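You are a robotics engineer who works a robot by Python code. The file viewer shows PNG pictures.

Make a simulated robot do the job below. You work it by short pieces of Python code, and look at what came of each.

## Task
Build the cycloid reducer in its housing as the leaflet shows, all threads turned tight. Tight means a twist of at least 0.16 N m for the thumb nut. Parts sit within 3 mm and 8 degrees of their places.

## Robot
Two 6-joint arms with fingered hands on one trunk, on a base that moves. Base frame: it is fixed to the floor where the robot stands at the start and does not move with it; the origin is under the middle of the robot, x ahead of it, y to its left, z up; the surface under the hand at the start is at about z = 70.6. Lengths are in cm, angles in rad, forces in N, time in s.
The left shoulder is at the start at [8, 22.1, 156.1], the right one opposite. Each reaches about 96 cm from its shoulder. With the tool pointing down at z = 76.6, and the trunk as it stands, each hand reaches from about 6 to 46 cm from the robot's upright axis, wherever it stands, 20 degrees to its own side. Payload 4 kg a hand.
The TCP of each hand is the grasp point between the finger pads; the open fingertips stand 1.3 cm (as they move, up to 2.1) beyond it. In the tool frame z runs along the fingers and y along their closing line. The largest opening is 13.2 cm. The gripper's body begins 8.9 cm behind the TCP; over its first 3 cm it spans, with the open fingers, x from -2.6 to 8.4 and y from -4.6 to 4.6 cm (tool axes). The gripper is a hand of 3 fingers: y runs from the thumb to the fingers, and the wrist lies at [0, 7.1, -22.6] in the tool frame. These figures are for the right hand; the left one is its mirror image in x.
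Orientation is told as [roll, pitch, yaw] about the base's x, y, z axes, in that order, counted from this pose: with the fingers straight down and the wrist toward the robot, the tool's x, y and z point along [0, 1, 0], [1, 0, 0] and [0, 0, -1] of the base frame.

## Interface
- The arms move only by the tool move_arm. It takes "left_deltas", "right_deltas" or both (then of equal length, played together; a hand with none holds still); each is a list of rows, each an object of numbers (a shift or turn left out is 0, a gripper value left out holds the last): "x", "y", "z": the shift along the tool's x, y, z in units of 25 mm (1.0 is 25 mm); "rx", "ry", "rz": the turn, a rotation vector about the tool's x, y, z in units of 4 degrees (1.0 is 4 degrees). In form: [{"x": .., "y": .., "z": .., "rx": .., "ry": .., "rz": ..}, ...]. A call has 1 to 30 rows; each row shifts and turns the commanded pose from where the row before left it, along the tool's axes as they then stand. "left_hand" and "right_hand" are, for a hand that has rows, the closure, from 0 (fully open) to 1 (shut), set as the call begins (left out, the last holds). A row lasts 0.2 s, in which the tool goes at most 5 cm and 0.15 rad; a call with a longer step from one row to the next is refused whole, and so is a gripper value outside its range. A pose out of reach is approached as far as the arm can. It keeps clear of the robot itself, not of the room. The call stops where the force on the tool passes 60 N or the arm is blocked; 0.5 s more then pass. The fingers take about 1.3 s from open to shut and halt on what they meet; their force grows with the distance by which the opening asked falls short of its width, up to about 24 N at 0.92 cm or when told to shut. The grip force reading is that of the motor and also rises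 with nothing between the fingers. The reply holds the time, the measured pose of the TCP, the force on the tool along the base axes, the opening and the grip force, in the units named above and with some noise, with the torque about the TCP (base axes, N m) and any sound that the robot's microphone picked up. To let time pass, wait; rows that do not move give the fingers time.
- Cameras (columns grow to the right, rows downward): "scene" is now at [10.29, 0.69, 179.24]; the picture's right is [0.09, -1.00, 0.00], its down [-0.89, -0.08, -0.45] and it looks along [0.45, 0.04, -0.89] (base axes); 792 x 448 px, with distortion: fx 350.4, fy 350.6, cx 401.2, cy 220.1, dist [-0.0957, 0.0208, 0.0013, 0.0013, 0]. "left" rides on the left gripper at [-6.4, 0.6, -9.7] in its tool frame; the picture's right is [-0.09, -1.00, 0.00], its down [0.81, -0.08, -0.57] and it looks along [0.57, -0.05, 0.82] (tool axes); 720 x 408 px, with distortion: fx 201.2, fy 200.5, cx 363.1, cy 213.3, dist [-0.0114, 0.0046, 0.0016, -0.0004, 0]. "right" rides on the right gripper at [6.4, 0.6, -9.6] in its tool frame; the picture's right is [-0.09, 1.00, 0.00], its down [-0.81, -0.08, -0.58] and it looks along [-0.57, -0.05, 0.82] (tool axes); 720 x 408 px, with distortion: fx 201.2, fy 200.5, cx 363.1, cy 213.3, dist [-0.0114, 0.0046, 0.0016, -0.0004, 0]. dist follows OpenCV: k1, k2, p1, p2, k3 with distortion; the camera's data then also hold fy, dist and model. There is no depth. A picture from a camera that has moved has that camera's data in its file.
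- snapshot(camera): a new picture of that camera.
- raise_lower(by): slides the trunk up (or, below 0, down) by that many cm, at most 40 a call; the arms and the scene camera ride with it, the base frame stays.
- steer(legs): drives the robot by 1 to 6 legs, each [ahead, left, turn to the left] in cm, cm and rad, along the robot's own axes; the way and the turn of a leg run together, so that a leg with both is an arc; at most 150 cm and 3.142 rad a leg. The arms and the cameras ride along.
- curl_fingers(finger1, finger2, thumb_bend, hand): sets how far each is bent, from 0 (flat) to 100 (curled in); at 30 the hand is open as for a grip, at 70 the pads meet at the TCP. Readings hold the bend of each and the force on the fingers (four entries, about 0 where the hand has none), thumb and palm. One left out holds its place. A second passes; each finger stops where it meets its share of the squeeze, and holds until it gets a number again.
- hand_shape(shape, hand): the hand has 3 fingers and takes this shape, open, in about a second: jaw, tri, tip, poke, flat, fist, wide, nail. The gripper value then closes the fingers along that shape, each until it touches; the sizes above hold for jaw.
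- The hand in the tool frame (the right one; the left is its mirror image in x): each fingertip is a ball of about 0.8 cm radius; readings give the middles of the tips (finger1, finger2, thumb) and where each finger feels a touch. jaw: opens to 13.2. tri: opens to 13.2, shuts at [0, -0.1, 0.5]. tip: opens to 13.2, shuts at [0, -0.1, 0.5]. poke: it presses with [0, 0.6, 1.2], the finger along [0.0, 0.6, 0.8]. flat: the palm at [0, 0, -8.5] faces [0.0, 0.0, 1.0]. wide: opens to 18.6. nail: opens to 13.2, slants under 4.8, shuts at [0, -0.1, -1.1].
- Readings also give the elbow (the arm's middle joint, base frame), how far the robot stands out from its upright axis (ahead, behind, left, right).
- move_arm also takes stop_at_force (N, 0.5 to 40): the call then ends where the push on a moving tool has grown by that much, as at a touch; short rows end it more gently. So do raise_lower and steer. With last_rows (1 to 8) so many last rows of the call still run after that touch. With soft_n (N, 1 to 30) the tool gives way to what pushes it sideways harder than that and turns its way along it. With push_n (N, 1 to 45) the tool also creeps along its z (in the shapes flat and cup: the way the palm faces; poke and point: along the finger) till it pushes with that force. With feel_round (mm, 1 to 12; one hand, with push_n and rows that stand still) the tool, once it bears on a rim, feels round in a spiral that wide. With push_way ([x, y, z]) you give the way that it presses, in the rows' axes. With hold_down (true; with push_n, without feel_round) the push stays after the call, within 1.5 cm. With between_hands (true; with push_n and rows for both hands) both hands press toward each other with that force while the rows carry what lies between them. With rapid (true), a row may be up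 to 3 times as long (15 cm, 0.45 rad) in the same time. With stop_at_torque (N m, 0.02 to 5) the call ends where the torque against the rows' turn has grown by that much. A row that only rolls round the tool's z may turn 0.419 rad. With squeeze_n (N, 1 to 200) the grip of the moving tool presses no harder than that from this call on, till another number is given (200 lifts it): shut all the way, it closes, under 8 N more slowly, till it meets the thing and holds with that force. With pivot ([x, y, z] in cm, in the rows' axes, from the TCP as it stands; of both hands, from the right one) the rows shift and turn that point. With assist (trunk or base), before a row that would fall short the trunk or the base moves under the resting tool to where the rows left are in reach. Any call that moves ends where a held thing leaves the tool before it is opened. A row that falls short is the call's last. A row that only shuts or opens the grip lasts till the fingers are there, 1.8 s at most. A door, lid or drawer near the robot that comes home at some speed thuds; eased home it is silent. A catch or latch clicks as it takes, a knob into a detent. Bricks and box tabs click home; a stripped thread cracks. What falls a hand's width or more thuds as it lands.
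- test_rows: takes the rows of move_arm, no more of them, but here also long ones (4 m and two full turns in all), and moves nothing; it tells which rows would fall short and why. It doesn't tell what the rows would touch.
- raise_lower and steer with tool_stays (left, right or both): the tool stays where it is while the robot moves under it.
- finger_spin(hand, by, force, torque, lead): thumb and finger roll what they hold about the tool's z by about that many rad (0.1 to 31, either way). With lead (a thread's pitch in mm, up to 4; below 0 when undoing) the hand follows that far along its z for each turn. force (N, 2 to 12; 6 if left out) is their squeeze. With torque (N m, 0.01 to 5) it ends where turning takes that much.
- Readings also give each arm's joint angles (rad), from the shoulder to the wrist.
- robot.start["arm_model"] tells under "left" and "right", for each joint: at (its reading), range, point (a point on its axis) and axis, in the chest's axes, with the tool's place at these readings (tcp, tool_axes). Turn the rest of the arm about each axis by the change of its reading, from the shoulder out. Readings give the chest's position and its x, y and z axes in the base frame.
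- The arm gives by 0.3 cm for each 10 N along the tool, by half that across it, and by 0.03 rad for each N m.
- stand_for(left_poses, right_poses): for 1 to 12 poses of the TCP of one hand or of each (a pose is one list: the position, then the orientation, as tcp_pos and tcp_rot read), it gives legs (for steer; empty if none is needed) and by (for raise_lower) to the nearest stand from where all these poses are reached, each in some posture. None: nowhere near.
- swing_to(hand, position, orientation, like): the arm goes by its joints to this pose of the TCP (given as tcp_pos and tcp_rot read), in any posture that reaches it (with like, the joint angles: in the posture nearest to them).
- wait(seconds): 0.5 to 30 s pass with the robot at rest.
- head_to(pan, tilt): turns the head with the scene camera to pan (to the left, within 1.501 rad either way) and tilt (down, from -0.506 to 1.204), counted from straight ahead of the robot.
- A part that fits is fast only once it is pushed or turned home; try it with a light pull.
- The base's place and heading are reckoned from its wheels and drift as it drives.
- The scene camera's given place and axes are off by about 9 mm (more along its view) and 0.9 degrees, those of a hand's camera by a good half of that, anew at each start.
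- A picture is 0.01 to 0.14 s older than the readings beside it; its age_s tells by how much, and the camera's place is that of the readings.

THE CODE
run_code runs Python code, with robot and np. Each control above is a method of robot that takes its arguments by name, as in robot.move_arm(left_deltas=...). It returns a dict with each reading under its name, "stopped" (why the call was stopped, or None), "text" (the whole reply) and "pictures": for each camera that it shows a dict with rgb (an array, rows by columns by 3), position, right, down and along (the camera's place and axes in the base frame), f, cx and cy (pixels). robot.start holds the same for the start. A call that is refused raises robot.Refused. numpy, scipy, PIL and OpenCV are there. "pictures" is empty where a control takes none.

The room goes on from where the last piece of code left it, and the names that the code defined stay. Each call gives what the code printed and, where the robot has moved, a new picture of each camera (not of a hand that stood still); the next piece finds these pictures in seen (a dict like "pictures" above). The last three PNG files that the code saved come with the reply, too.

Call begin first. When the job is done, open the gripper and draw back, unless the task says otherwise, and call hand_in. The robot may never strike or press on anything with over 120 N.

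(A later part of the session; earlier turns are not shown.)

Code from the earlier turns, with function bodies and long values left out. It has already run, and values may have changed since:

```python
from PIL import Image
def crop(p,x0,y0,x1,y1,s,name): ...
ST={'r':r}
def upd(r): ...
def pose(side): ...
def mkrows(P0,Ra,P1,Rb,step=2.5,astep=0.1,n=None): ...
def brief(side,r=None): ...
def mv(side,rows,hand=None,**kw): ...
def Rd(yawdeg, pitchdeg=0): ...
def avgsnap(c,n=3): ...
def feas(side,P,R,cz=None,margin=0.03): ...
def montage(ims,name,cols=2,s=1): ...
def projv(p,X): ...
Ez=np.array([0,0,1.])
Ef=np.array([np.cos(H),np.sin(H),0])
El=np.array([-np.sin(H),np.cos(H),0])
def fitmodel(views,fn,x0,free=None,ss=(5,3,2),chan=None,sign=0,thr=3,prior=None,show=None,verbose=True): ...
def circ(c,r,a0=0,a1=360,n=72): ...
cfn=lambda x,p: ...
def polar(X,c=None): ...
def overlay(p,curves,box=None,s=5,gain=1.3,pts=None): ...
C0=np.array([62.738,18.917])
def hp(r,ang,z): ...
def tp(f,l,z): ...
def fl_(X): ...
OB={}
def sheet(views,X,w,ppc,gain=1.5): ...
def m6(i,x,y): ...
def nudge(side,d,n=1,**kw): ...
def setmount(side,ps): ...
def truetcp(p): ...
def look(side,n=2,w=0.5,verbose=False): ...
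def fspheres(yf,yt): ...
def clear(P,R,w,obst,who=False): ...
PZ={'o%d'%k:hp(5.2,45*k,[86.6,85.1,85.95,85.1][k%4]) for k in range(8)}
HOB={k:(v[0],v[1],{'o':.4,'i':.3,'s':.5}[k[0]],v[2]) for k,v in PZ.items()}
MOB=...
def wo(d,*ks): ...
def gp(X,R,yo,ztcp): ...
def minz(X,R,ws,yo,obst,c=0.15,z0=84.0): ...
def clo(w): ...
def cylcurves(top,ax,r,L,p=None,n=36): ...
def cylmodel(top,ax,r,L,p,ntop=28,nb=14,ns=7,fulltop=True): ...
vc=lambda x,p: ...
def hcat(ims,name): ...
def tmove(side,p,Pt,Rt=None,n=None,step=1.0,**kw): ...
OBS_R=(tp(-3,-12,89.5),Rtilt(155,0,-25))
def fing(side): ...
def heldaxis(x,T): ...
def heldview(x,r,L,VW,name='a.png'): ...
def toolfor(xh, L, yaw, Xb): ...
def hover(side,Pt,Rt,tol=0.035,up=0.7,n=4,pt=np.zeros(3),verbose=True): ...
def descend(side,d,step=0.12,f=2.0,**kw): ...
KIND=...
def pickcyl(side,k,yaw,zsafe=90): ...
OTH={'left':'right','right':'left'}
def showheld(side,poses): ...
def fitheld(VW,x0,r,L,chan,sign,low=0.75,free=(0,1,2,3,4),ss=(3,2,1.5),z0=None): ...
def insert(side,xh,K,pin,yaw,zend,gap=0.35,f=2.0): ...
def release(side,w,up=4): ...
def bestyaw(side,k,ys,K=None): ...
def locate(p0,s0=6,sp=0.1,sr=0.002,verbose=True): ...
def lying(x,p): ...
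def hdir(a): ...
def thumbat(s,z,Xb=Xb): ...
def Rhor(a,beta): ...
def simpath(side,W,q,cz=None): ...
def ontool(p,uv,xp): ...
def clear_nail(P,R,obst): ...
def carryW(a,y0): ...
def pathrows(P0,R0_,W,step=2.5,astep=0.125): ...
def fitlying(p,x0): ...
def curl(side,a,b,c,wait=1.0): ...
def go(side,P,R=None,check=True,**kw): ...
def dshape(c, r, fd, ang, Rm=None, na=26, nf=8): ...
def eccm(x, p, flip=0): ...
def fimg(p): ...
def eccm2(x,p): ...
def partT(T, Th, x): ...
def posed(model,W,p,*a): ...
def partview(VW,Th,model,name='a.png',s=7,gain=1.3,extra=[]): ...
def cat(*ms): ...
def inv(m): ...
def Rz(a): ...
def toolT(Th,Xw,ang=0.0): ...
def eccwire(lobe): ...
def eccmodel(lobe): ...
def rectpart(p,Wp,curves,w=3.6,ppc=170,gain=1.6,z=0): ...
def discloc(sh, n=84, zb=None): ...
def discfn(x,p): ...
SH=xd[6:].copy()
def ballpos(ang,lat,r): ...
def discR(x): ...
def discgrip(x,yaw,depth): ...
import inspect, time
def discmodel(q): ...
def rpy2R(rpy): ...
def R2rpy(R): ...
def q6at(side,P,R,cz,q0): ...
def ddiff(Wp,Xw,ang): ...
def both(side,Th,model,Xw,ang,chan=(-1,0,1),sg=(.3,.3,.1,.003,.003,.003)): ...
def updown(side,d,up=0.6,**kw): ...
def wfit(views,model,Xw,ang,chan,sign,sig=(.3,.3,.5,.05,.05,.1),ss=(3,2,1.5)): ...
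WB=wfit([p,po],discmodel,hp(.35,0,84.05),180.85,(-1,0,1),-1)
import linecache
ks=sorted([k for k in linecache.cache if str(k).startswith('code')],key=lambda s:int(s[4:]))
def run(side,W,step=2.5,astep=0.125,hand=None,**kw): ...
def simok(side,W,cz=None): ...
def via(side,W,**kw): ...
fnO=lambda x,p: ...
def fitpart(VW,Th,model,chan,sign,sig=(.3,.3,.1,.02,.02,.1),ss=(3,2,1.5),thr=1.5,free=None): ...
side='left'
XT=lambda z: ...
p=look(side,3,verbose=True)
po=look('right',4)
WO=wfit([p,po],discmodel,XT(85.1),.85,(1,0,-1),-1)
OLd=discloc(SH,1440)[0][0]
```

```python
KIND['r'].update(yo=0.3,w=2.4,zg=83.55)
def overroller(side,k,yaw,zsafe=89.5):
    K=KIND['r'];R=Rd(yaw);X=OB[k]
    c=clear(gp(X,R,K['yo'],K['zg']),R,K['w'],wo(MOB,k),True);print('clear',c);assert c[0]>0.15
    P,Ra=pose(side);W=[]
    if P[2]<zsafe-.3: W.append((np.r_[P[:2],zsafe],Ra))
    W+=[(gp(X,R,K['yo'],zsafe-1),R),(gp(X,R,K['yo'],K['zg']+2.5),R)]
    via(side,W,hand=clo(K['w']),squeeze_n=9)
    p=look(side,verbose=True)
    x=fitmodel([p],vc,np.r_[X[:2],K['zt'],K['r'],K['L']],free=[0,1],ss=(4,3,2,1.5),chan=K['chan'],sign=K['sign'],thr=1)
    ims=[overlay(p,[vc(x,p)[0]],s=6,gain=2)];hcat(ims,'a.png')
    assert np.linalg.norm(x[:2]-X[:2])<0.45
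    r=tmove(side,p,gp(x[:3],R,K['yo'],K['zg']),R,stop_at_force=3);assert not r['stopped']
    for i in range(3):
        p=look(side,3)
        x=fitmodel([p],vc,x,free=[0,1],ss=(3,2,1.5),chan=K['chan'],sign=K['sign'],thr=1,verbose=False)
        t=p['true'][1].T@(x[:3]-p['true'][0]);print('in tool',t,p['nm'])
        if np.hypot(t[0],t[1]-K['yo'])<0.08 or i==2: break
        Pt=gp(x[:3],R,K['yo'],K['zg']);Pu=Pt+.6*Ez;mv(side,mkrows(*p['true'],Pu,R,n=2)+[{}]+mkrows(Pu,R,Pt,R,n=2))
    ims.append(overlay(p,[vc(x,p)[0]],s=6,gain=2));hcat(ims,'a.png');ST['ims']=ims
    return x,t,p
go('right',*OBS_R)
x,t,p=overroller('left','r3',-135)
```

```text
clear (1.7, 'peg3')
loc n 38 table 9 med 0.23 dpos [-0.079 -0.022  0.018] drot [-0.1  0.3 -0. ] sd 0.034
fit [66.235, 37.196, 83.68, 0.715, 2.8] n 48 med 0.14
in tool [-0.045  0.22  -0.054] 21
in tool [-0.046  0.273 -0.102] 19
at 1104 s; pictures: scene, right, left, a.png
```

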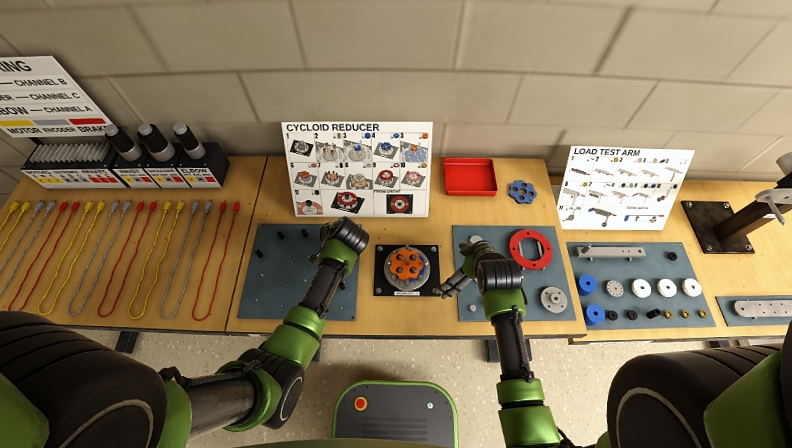

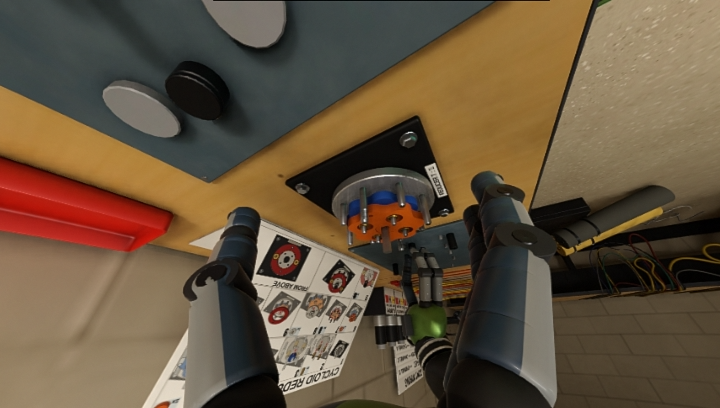

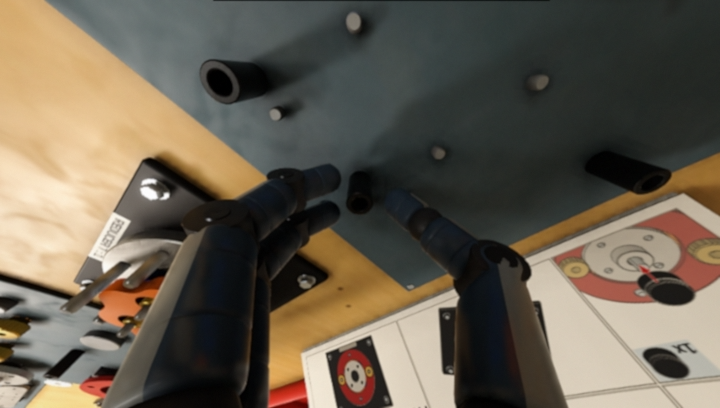

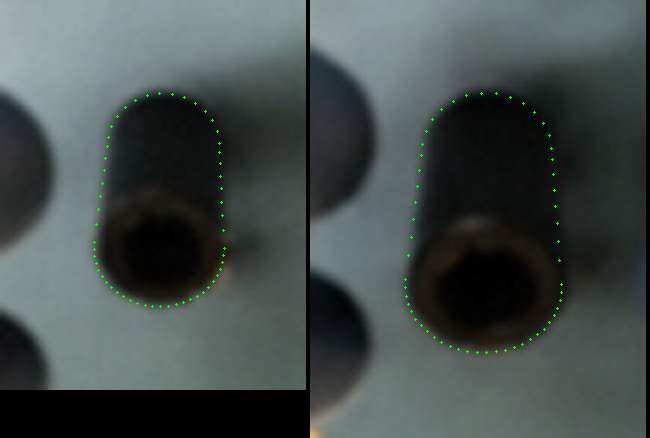

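```python
side='left'
curl(side,66,66,66,0.5)
curl(side,68,68,68.3,0.5)
curl(side,69,69,69.4,0.5)
def gpic(side): return np.clip(avgsnap(side,2)['rgb'][150:240,320:410]*2.2,0,255).astype('u1')
ims=[gpic(side)]
```

```text
[66.0, 66.0, 66.0]  w 1.76 g 0.0 tips [[-1.14, 1.54, 0.52], [1.19, 1.48, 0.5], [-0.05, -1.53, 0.45]] ff [0.1, 0.0, 0.1, 0.0, 0.0, 0.0] touch None
[69.0, 69.0, 68.0]  w 1.16 g 1.5 tips [[-1.19, 1.09, 0.49], [1.22, 0.97, 0.44], [-0.03, -1.4, 0.51]] ff [0.5, 1.2, 0.0, 0.0, 1.6, 0.0] touch [[-0.49, 0.64, 0.53], [0.62, 0.53, 0.51], [0.07, -0.57, 0.49]]
[68.0, 67.0, 69.0]  w 0.85 g 6.6 tips [[-1.15, 1.08, 0.66], [1.24, 1.2, 0.68], [0.08, -0.99, 0.34]] ff [3.4, 3.5, 0.0, 0.2, 6.9, 0.0] touch [[-0.65, 0.84, 0.57], [0.77, 0.82, 0.6], [0.13, -0.32, 0.45]]
at 1109 s; pictures: scene, left
```

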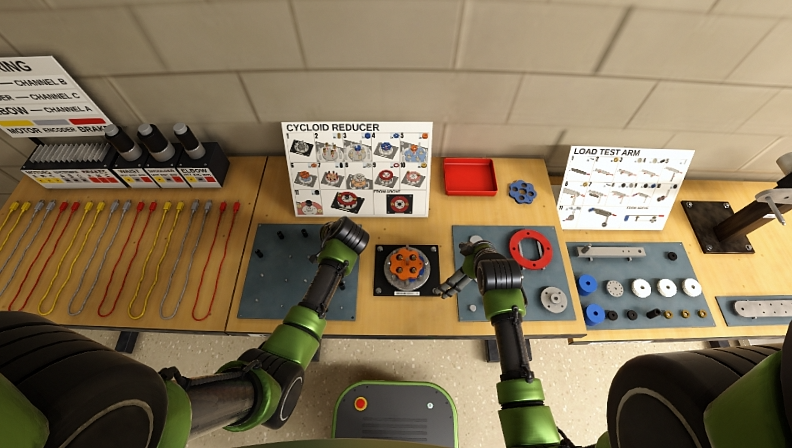

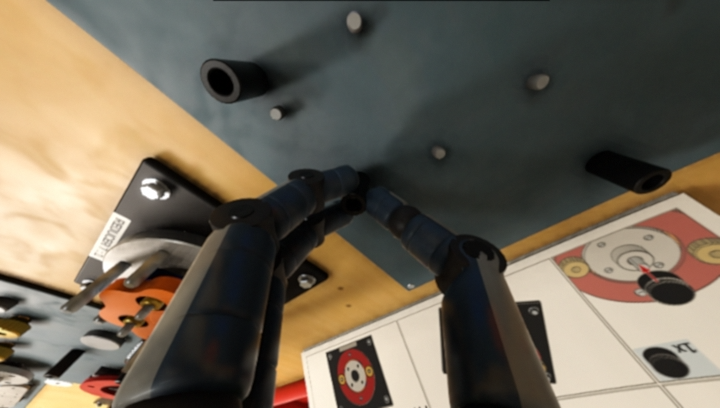

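```python
nudge(side,[0,0,0.4],n=2);upd(robot.wait(seconds=1));fing(side);ims.append(gpic(side))
for i in range(2):
    nudge(side,[0,0,1.2],n=1);nudge(side,-El*0.5+[0,0,-1.2],n=1);nudge(side,El*0.5,n=1);upd(robot.wait(seconds=3));fing(side);ims.append(gpic(side))
montage(ims,'a.png',4,4)
```

```text
w 0.85 g 7.1 tips [[-1.15, 1.08, 0.66], [1.24, 1.2, 0.68], [0.08, -0.99, 0.34]] ff [3.6, 3.6, 0.1, 0.1, 6.5, 0.0] touch [[-0.6, 0.83, 0.61], [0.7, 0.9, 0.63], [0.11, -0.38, 0.51]]
  w 0.85 g 7.5 tips [[-1.15, 1.08, 0.66], [1.24, 1.2, 0.68], [0.08, -0.99, 0.34]] ff [3.6, 3.7, 0.0, 0.0, 6.4, 0.1] touch [[-0.54, 0.8, 0.65], [0.69, 0.79, 0.61], [0.14, -0.31, 0.5]]
  w 0.85 g 7.1 tips [[-1.15, 1.08, 0.66], [1.24, 1.2, 0.68], [0.08, -0.99, 0.34]] ff [3.5, 3.7, 0.0, 0.0, 6.5, 0.0] touch [[-0.57, 0.84, 0.62], [0.68, 0.79, 0.56], [0.12, -0.33, 0.45]]
at 1121 s; pictures: scene, a.png
```

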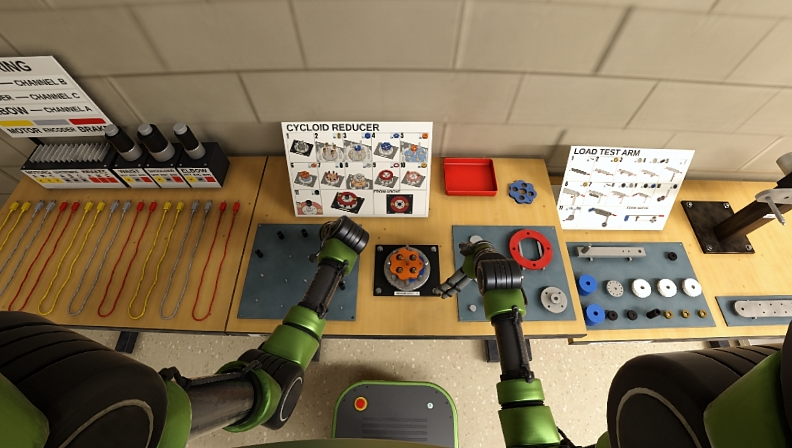

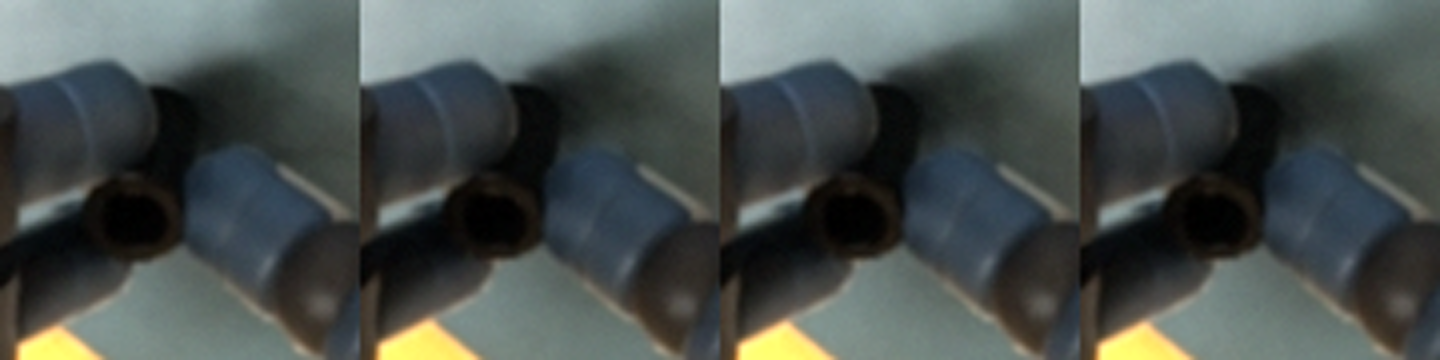

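```python
def vis(p,T,X,S,m=0.08):
    Cw=S[:,:3]@T[1].T+T[0];o=np.array(p['position']);d=X-o;L=np.linalg.norm(d,axis=1);d=d/L[:,None]
    t=(Cw-o)@d.T;dist=np.sqrt(np.maximum(((Cw-o)**2).sum(1)[:,None]-t**2,0))
    return ~((dist<S[:,3:4]+m)&(t<L[None]+0.1)).any(0)
def fitroll(VW,x0,side,free=(0,1,2,3,4),ss=(4,3,2,1.5),r=.715,L=2.85,name='a.png',z0=None):
    tips=np.array(ST['r'][side+'_fingertips']);S=fspheres(tips[:2,1].mean(),tips[2,1]);x=np.array(x0,float);z0=x0[4] if z0 is None else z0
    def full(x,p):
        top,ax=heldaxis(x,p['T']);m=cylmodel(top,ax,r,L,p,ntop=20,nb=12,ns=9,fulltop=False)
        if (p['position']-(top-L*ax))@ax<0: m=tuple(np.delete(v,np.s_[20:32],0) for v in m)
        return m
    for s in ss:
        vs=[]
        for p,T in VW:
            q=dict(p);q['T']=T;q.pop('mask',None);q['keep']=vis(q,T,full(x,q)[0],S);vs.append(q)
        x=fitmodel(vs,lambda x,p:tuple(v[p['keep']] for v in full(x,p)),x,free=free,ss=(s,),chan=(.33,.33,.33),sign=1,thr=0.6,prior=lambda y:np.r_[y[2:4]/0.5,(y[4]-z0)/0.3],verbose=(s==ss[-1]))
    ims=[]
    for q in vs:
        X=full(x,q)[0];u=projv(q,X);box=(int(u[:,0].min()-12),int(u[:,1].min()-12),int(u[:,0].max()+12),int(u[:,1].max()+12))
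        ims.append(overlay(q,[X[q['keep']]],box=box,s=7,gain=1.8))
    if name: hcat(ims,name)
    return x
xh=np.array([0,.62,0,.13,-.05]);MOB.pop('r3')
Pa,Ra=pose(side)
via(side,[(np.r_[Pa[:2],88],Ra),(tp(2,9,89.8),Rd(-135))],step=1.3)
p=look(side,4);po=look('right',4);VW=[(p,p['true']),(po,p['true'])]
via(side,[(tp(2,9,89.8),Rd(-180))],astep=.08)
p=look(side,4);po=look('right',4);VW+=[(p,p['true']),(po,p['true'])];fing(side)
xh=fitroll(VW,xh,side)
```

```text
  w 0.84 g 6.5 tips [[-1.15, 1.08, 0.66], [1.24, 1.2, 0.68], [-0.07, -0.86, 0.36]] ff [4.0, 4.1, 0.0, 0.1, 6.0, 0.1] touch [[-0.5, 0.8, 0.53], [0.73, 0.82, 0.54], [0.09, -0.28, 0.49]]
fit [0.011, 0.567, 0.046, 0.069, -0.149] n 90 med 0.35
at 1128 s; pictures: scene, left, a.png
```

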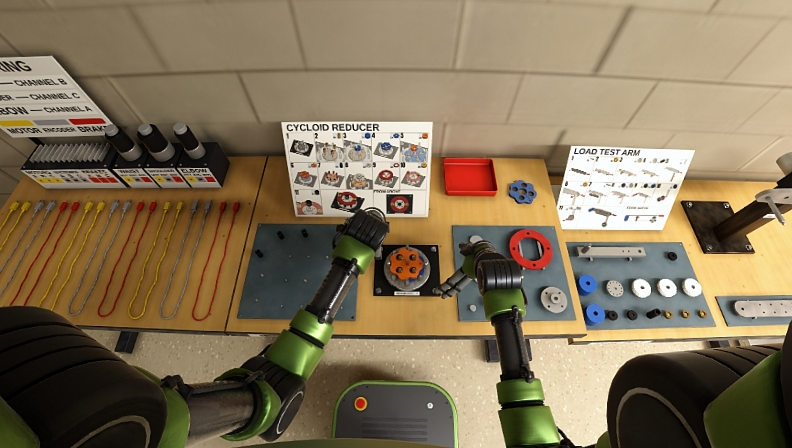

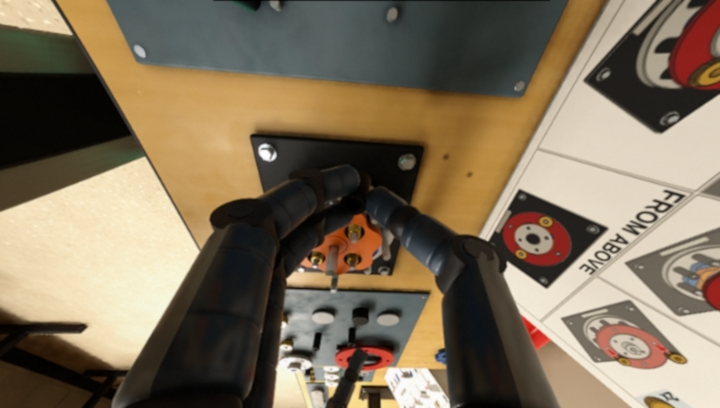

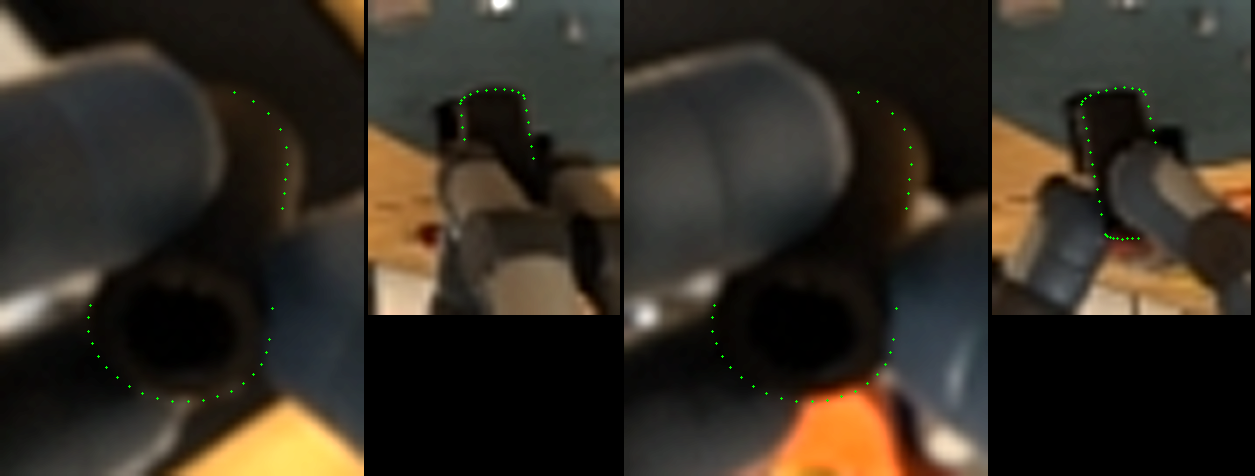

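```python
xh=np.array([0,.6,0.0,.13,-.03]);K=KIND['r']
Pt,Rt=toolfor(xh,2.88,-135,PZ['o3']+[0,0,1.2]);print(Pt)
via(side,[(tp(3,8,90),Rt),(Pt+[0,0,.7],Rt),(Pt,Rt)],step=1.2,astep=.08)
p=look(side,5,verbose=True);po=look('right',5);VW=[(p,p['true']),(po,p['true'])];fing(side)
xh=fitroll(VW,xh,side,ss=(3,2,1.5))
```

```text
[67.165 22.651 89.073]
loc n 44 table 12 med 0.24 dpos [-0.127  0.01  -0.039] drot [-0.4  1.1 -1.3] sd 0.019
  w 0.83 g 7.3 tips [[-1.15, 1.08, 0.66], [1.24, 1.2, 0.68], [-0.07, -0.86, 0.36]] ff [4.0, 4.2, 0.0, 0.1, 5.9, 0.1] touch [[-0.6, 0.83, 0.64], [0.74, 0.72, 0.57], [0.13, -0.3, 0.47]]
fit [0.021, 0.553, 0.063, 0.103, -0.164] n 46 med 0.13
at 1133 s; pictures: scene, left, a.png
```

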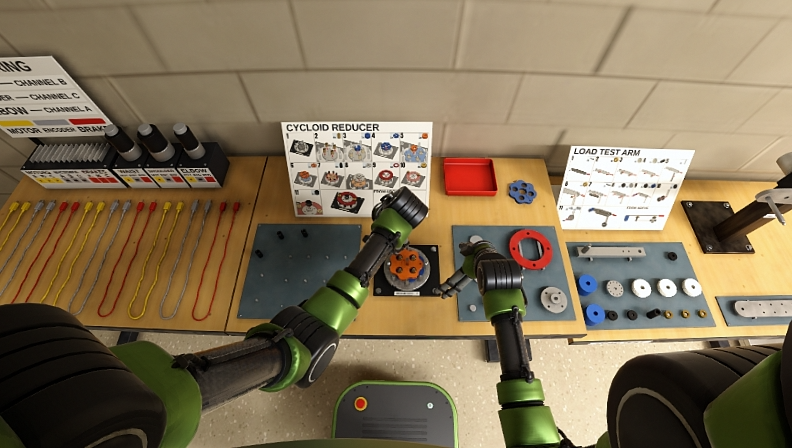

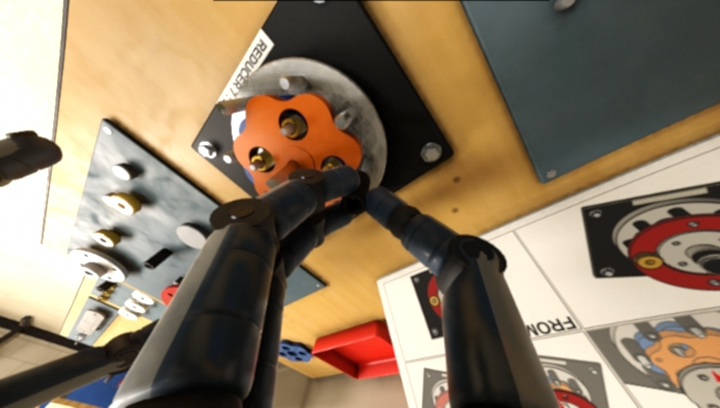

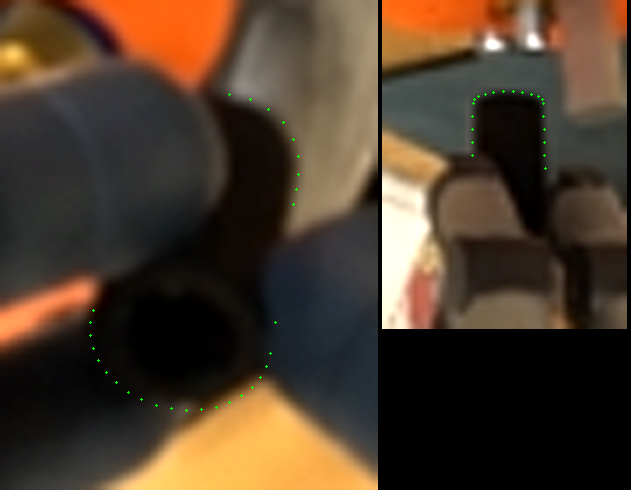

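```python
def rollerr(xh,T,pin):
    top,ax=heldaxis(xh,T);b=top-2.88*ax;d=b-PZ[pin];print('bottom-pin df %.3f dl %.3f dz %.2f axis f %.3f l %.3f'%(d@Ef,d@El,d[2],ax@Ef,ax@El));return d,ax
def hoverR(side,xh,pin,yaw,gap=0.4,n=3):
    for i in range(n):
        Pt,Rt=toolfor(xh,2.88,yaw,PZ[pin]+[0,0,gap])
        p=hover(side,Pt,Rt,tol=0.05,n=3,verbose=False,pt=np.array([xh[0]-2.88*xh[2],xh[1]-2.88*xh[3],xh[4]+2.88]))
        p=look(side,4);po=look(OTH[side],4);VW=[(p,p['true']),(po,p['true'])]
        xh=fitroll(VW,xh,side,ss=(2,1.5));d,ax=rollerr(xh,p['true'],pin)
        if np.hypot(*d[:2])<0.075 and np.hypot(*ax[:2])<0.035: break
    return xh,p,d,ax
xh,p,d,ax=hoverR(side,xh,'o3',-135);fing(side)
R=p['true'][1];P=p['true'][0]
print([(z,clear(np.r_[P[:2],z],R,1.6,wo(HOB,'o3'),True)) for z in (87.2,87,86.8,86.6)],P)
```

```text
fit [-0.009, 0.581, 0.056, 0.114, -0.193] n 42 med 0.11
bottom-pin df 0.020 dl 0.028 dz 0.39 axis f -0.012 l -0.001
  w 0.83 g 7.6 tips [[-1.15, 1.08, 0.66], [1.24, 1.2, 0.68], [-0.07, -0.86, 0.36]] ff [4.1, 4.3, 0.0, 0.1, 5.8, 0.1] touch [[-0.59, 0.85, 0.61], [0.68, 0.81, 0.59], [0.08, -0.29, 0.52]]
[(87.2, (0.93, 'discO')), (87, (0.73, 'discO')), (86.8, (0.53, 'discO')), (86.6, (0.33, 'discO'))] [67.142 22.637 88.123]
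at 1138 s; pictures: scene, left, a.png
```

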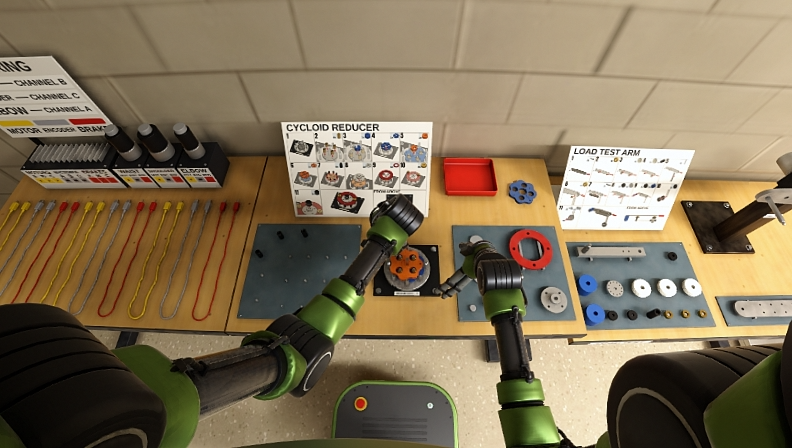

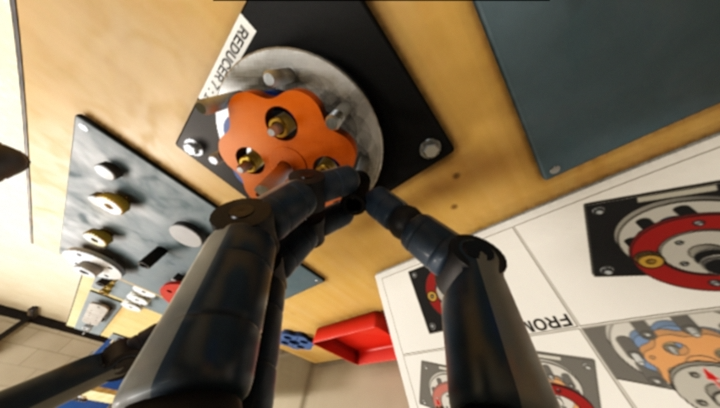

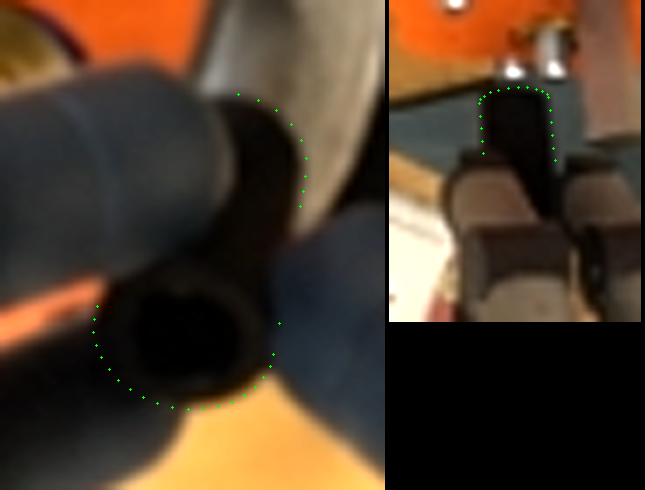

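```python
r=descend(side,1.65,step=.1,f=2.5);fing(side)
p=look(side,3);po=look('right',4);VW=[(p,p['true']),(po,p['true'])]
x2=fitroll(VW,xh,side,ss=(2,1.5));rollerr(x2,p['true'],'o3')
crop(po,330,190,440,290,7,'b.png')
```

```text
left t 1141.5 pos [67.17, 22.72, 86.46] rot [0.065, -0.103, -2.462] F [0.1, 0.9, -0.5] T [-0.02, -0.02, -0.03] w 0.83 g 7.0 stop None
  w 0.83 g 7.0 tips [[-1.15, 1.08, 0.66], [1.24, 1.2, 0.68], [-0.07, -0.86, 0.36]] ff [4.1, 4.4, 0.1, 0.0, 6.0, 0.0] touch [[-0.61, 0.75, 0.54], [0.72, 0.84, 0.61], [0.07, -0.27, 0.53]]
fit [-0.099, 0.605, 0.018, 0.132, -0.255] n 48 med 0.25
bottom-pin df -0.010 dl 0.045 dz -1.19 axis f -0.052 l 0.013
at 1143 s; pictures: scene, left, a.png, b.png
```

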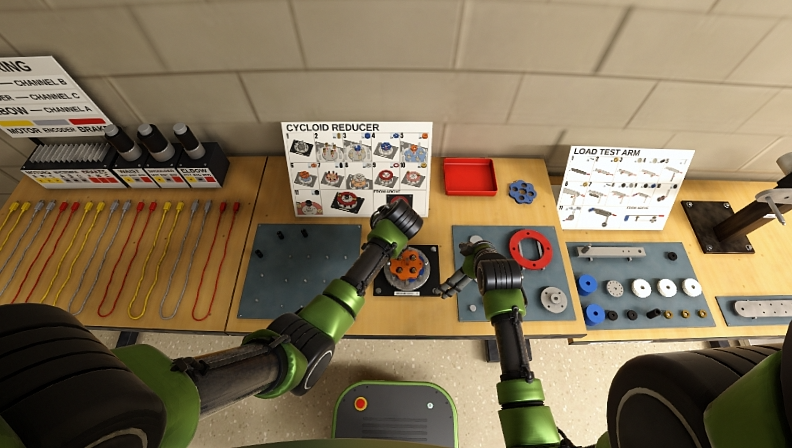

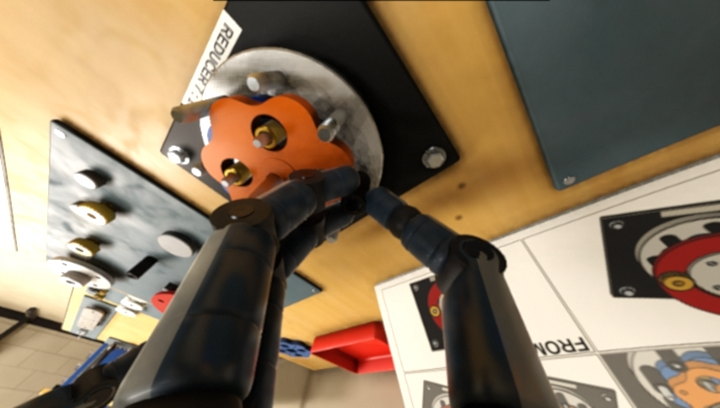

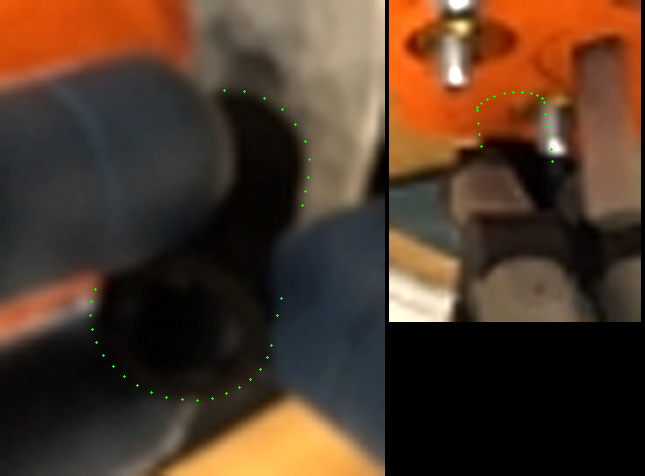

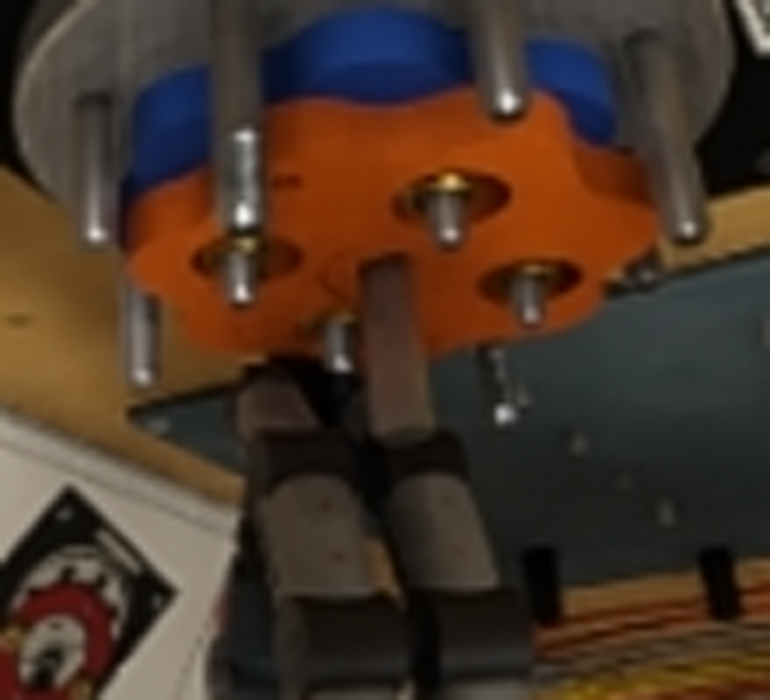

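```python
def relR(side,pin,yaw):
    curl(side,66,66,66,0.5)
    nudge(side,[0,0,3.2],n=5,stop_at_force=3);assert not ST['r']['stopped']
    upd(robot.hand_shape(shape='tip',hand=side));fing(side)
    p=look(side,4);po=look(OTH[side],4);top=np.r_[PZ[pin][:2],85.08]
    ims=[overlay(q,[circ(top,.715,n=16)[0],circ(top-[0,0,2.88],.715,n=16)[0]],s=7,gain=1.5) for q in (p,po)];hcat(ims,'b.png')
    HOB['rol'+pin]=(*PZ[pin][:2],.73,85.1)
    return p,po
curl(side,66,66,66,0.5)
nudge(side,[0,0,3.2],n=5,stop_at_force=3);brief(side)
go(side,tp(2,4,91),Rd(-150));upd(robot.hand_shape(shape='tip',hand=side));fing(side)
p=look(side,4);top=np.r_[PZ['o3'][:2],85.08]
Image.fromarray(overlay(p,[circ(top,.715,n=16)[0],circ(top-[0,0,2.88],.715,n=16)[0],circ(np.r_[C0,85],4.7,n=4)[0]],s=7,gain=1.5)).save('a.png')
HOB['rolo3']=(*PZ['o3'][:2],.73,85.1)
```

```text
[66.0, 66.0, 66.0]  w 1.73 g 0.0 tips [[-1.19, 1.41, 0.45], [1.19, 1.49, 0.7], [0.06, -1.55, 0.44]] ff [0.1, 0.0, 0.1, 0.0, 0.1, 0.0] touch None
left t 1145.7 pos [67.05, 22.65, 89.65] rot [0.065, -0.103, -2.462] F [-0.7, -0.1, -1.0] T [0.01, 0.03, 0.0] w 1.73 g 0.0 stop None
  w 11.44 g 0.1 tips [[-1.16, 6.24, 0.58], [1.17, 6.36, 0.57], [-0.05, -6.38, 0.5]] ff [0.1, 0.0, 0.0, 0.0, 0.1, 0.0] touch None
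at 1148 s; pictures: scene, left, a.png
```

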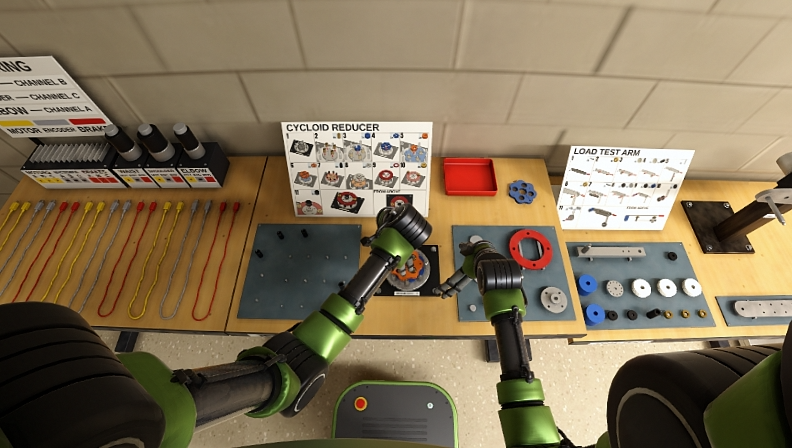

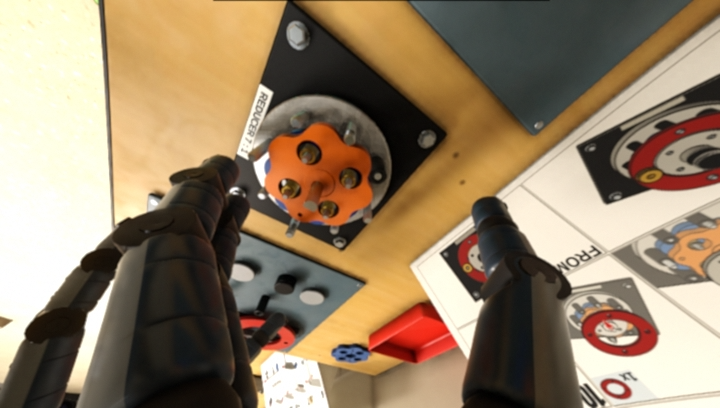

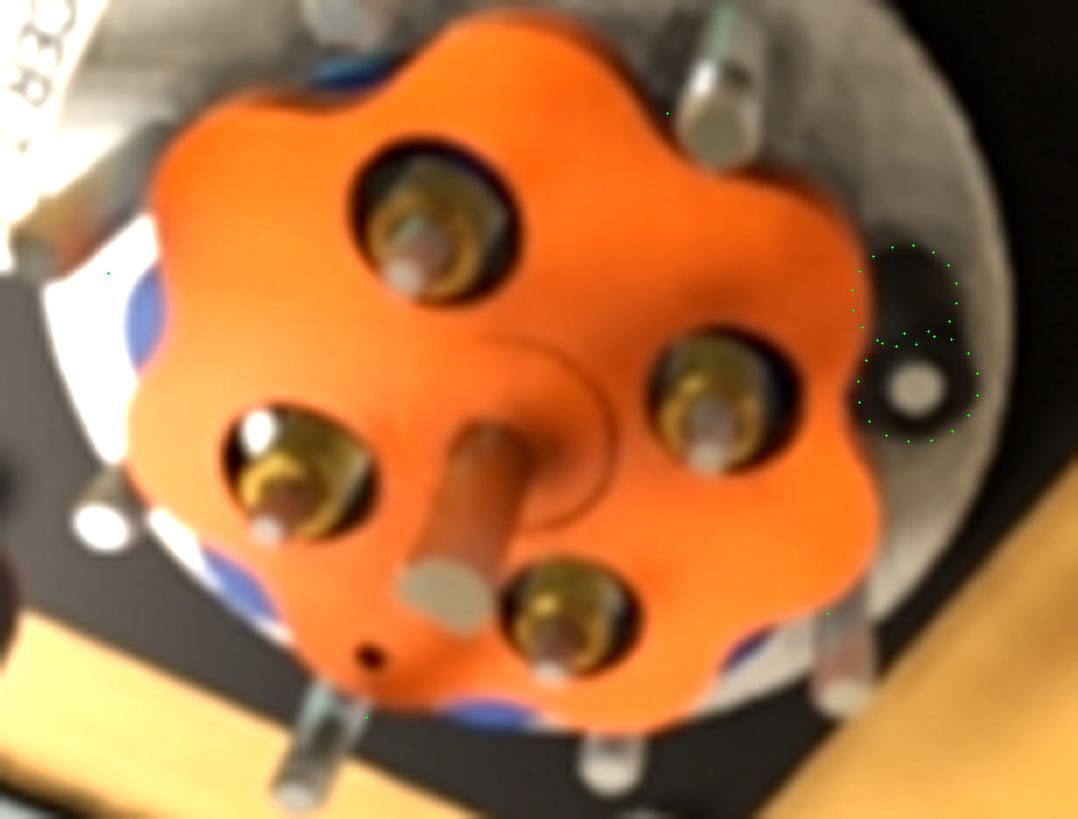

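```python
KIND['r'].update(yo=0.45)
def griproller(side,k,t):
    curl(side,66,66,66,0.5);curl(side,68,68,68.3,0.5);curl(side,69,69,69.4,0.5)
    ims=[gpic(side)]
    nudge(side,[0,0,0.4],n=2);upd(robot.wait(seconds=2));fing(side);ims.append(gpic(side))
    ff=ST['r'][side+'_finger forces'];montage(ims,'c.png',2,3)
    assert min(ff[0],ff[1])>2 and ff[4]>3.5 and abs(ff[0]-ff[1])<2 and ST['r'][side+'_gripper_width']>0.6,'grip'
    MOB.pop(k,None);return np.array([0,.56,0,.07,t[2]-.05])
def carryR(side,xh,pin,yaw,mid=None):
    Pa,Ra=pose(side);Pt,Rt=toolfor(xh,2.88,yaw,PZ[pin]+[0,0,1.0]);zs=max(Pt[2]+.5,90.3)
    s=1 if side=='left' else -1
    W=[(np.r_[Pa[:2],88],Ra)]+[(tp(*m,zs),Rt) for m in (mid or [(fl_(Pt)[0]*1.2,s*9)])]+[(np.r_[Pt[:2],zs],Rt),(Pt,Rt)]
    via(side,W,step=1.4,astep=.07);fing(side)
    p=look(side,4);po=look(OTH[side],4);VW=[(p,p['true']),(po,p['true'])]
    xh=fitroll(VW,xh,side,ss=(4,3,2,1.5),name='b.png');rollerr(xh,p['true'],pin)
    assert np.hypot(xh[2],xh[3])<0.25 and abs(xh[0])<.25 and abs(xh[1]-.55)<.25,'fit'
    xh,p,d,ax=hoverR(side,xh,pin,yaw);fing(side)
    return xh,p,d
x,t,p=overroller(side,'r2',-135)
xh=griproller(side,'r2',t)
xh,p,d=carryR(side,xh,'o2',-135)
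```

```text
clear (1.47, 'peg5')
loc n 18 table 4 med 0.25 dpos [-0.007 -0.138 -0.026] drot [-0.1  0.1 -0.7] sd 0.057
fit [58.584, 37.415, 83.68, 0.715, 2.8] n 51 med 0.28
in tool [ 0.114  0.377 -0.119] 14
in tool [-0.053  0.499 -0.137] 12
[66.0, 66.0, 66.0]  w 1.8 g 0.2 tips [[-1.16, 1.51, 0.52], [1.19, 1.49, 0.5], [0.07, -1.61, 0.38]] ff [0.0, 0.1, 0.0, 0.0, 0.1, 0.0] touch None
[69.0, 69.0, 69.0]  w 1.11 g 2.7 tips [[-1.19, 0.93, 0.42], [1.23, 0.98, 0.54], [0.0, -1.32, 0.54]] ff [1.0, 1.6, 0.0, 0.0, 2.4, 0.1] touch [[-0.56, 0.62, 0.5], [0.57, 0.69, 0.45], [0.01, -0.54, 0.39]]
[68.0, 67.0, 69.0]  w 0.89 g 6.5 tips [[-1.23, 1.11, 0.73], [1.16, 1.18, 0.69], [0.03, -0.98, 0.36]] ff [3.1, 4.0, 0.0, 0.1, 6.0, 0.1] touch [[-0.64, 0.8, 0.68], [0.7, 0.86, 0.55], [0.1, -0.27, 0.37]]
  w 0.89 g 6.1 tips [[-1.23, 1.11, 0.73], [1.16, 1.18, 0.69], [0.03, -0.98, 0.36]] ff [3.0, 4.0, 0.0, 0.0, 6.1, 0.1] touch [[-0.62, 0.82, 0.62], [0.68, 0.83, 0.64], [0.1, -0.28, 0.5]]
  w 0.88 g 7.6 tips [[-1.23, 1.11, 0.73], [1.16, 1.18, 0.69], [0.03, -0.98, 0.36]] ff [3.3, 4.2, 0.1, 0.1, 6.0, 0.0] touch [[-0.59, 0.74, 0.59], [0.78, 0.78, 0.58], [0.16, -0.36, 0.54]]
fit [0.009, 0.609, 0.022, 0.176, -0.11] n 46 med 0.22
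bottom-pin df -0.182 dl 0.043 dz 0.98 axis f -0.063 l -0.087
fit [0.01, 0.598, 0.017, 0.133, -0.093] n 47 med 0.13
bottom-pin df 0.015 dl -0.180 dz 0.40 axis f 0.021 l 0.032
fit [0.031, 0.622, 0.028, 0.166, -0.084] n 43 med 0.21
bottom-pin df -0.025 dl 0.073 dz 0.44 axis f -0.016 l -0.033
fit [0.018, 0.621, 0.025, 0.166, -0.096] n 48 med 0.17
bottom-pin df 0.004 dl -0.040 dz 0.31 axis f -0.004 l -0.001
  w 0.87 g 7.5 tips [[-1.23, 1.11, 0.73], [1.16, 1.18, 0.69], [-0.02, -0.82, 0.41]] ff [3.7, 4.5, 0.1, 0.0, 6.1, 0.0] touch [[-0.56, 0.75, 0.59], [0.69, 0.83, 0.6], [0.11, -0.36, 0.51]]
at 1188 s; pictures: scene, left, c.png, b.png, a.png
```

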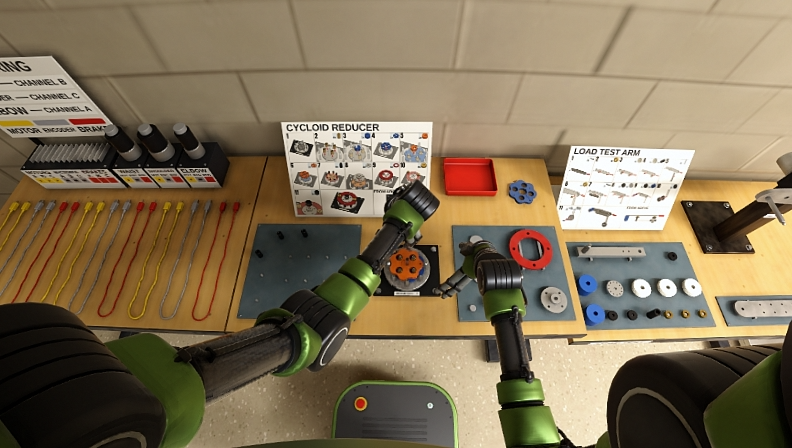

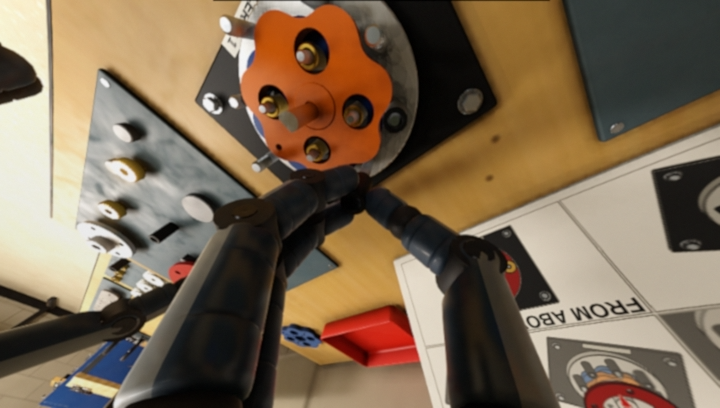

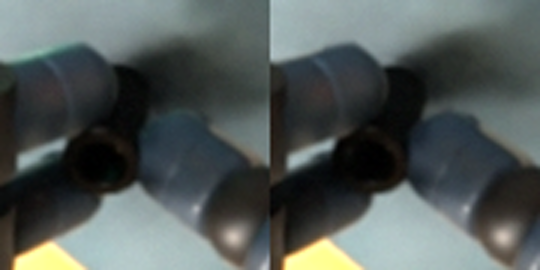

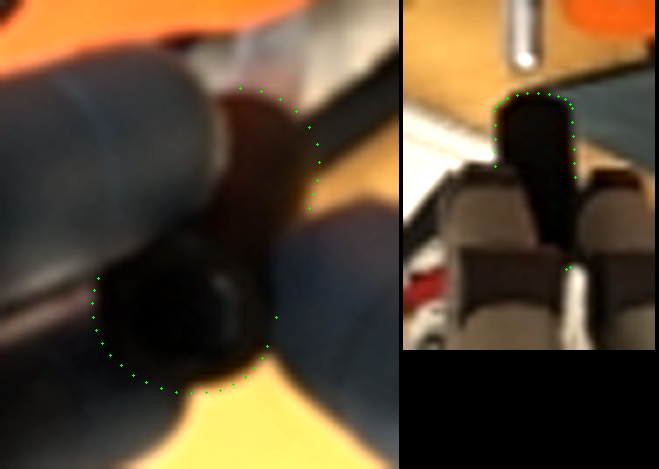

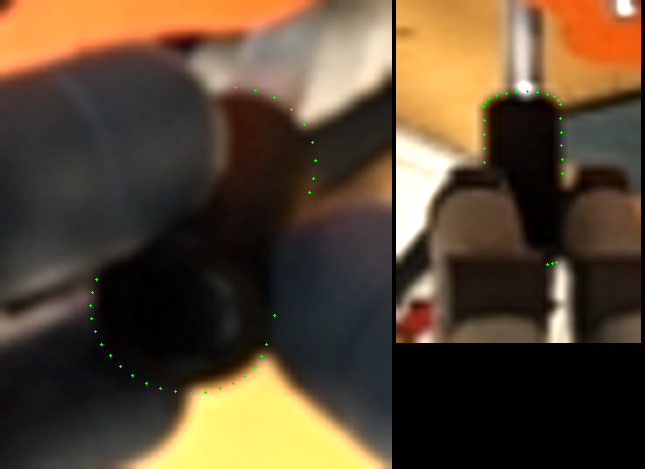

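```python
def pushR(side,xh,p,pin):
    P,R=p['true'];ob=wo(HOB,pin)
    zend=next(z for z in np.arange(86.3,88,.05) if min(clear(np.r_[P[:2],z],R,w,ob) for w in (.8,1.8))>0.25)
    r=descend(side,P[2]-zend,step=.1,f=2.5);fing(side);st=r['stopped']
    p=look(side,3);po=look(OTH[side],4);VW=[(p,p['true']),(po,p['true'])]
    d,ax=rollerr(xh,p['true'],pin);print('zend',zend,p['true'][0][2])
    heldview(xh,.715,2.88,VW,'a.png')
    return (not st) and d[2]<-0.9
ok=pushR(side,xh,p,'o2');print(ok)
```

```text
left t 1193.2 pos [68.44, 18.76, 86.97] rot [0.027, -0.161, -2.458] F [-3.7, -0.6, 1.2] T [0.03, 0.04, -0.01] w 1.03 g 3.5 stop stopped in row 21 (left hand): the force on the tool changed by as much as was asked; the commanded pose now lies on the row's line, as far along as the tool got
  w 1.03 g 3.5 tips [[-1.19, 1.08, 0.61], [1.29, 1.11, 0.63], [0.03, -1.22, 0.5]] ff [4.3, 2.3, 0.0, 0.0, 0.5, 0.0] touch [[-0.58, 0.66, 0.63], [0.6, 0.72, 0.61], [0.0, -0.4, 0.63]]
bottom-pin df 0.035 dl -0.066 dz -1.54 axis f -0.003 l -0.001
zend 86.44999999999999 87.0987638309841
False
at 1194 s; pictures: scene, left, a.png
```

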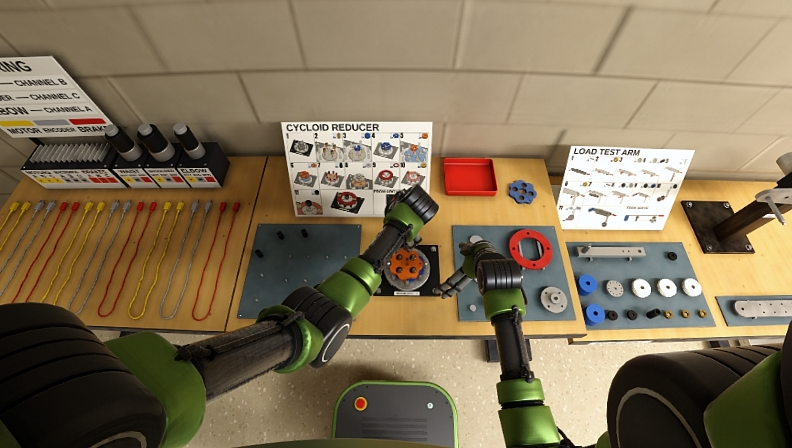

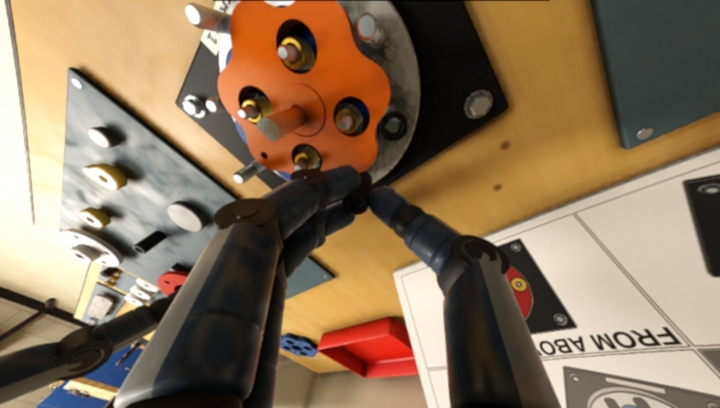

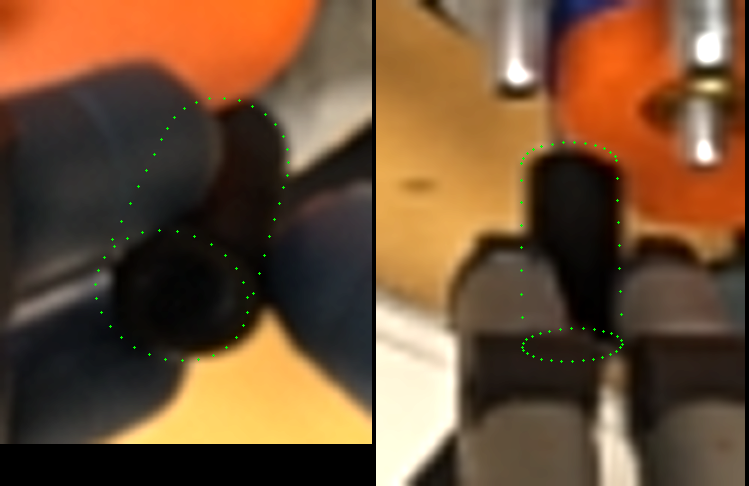

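```python
def relR(side,pin,view=None):
    curl(side,66,66,66,0.5)
    nudge(side,[0,0,3.2],n=5,stop_at_force=3);assert not ST['r']['stopped']
    P,R=pose(side);s=1 if side=='left' else -1
    yaw=-150 if side=='left' else 150
    X=PZ[pin];Pv=np.r_[X[:2]*.5+C0*.5+(Rd(yaw)[:2,0]*2.5*(-s)),91.3]
    go(side,Pv,Rd(yaw));upd(robot.hand_shape(shape='tip',hand=side))
    p=look(side,4);po=look(OTH[side],4);top=np.r_[X[:2],85.08]
    ims=[overlay(q,[circ(top,.715,n=16)[0],circ(top-[0,0,2.88],.715,n=16)[0]],s=7,gain=1.5) for q in (p,po)];hcat(ims,'b.png')
    HOB['rol'+pin]=(*X[:2],.73,85.1)
    return p,po
p,po=relR(side,'o2')
```

```text
[66.0, 66.0, 66.0]  w 1.79 g 0.0 tips [[-1.23, 1.49, 0.57], [1.3, 1.38, 0.54], [-0.01, -1.55, 0.37]] ff [0.0, 0.1, 0.1, 0.0, 0.1, 0.0] touch None
at 1201 s; pictures: scene, left, b.png
```

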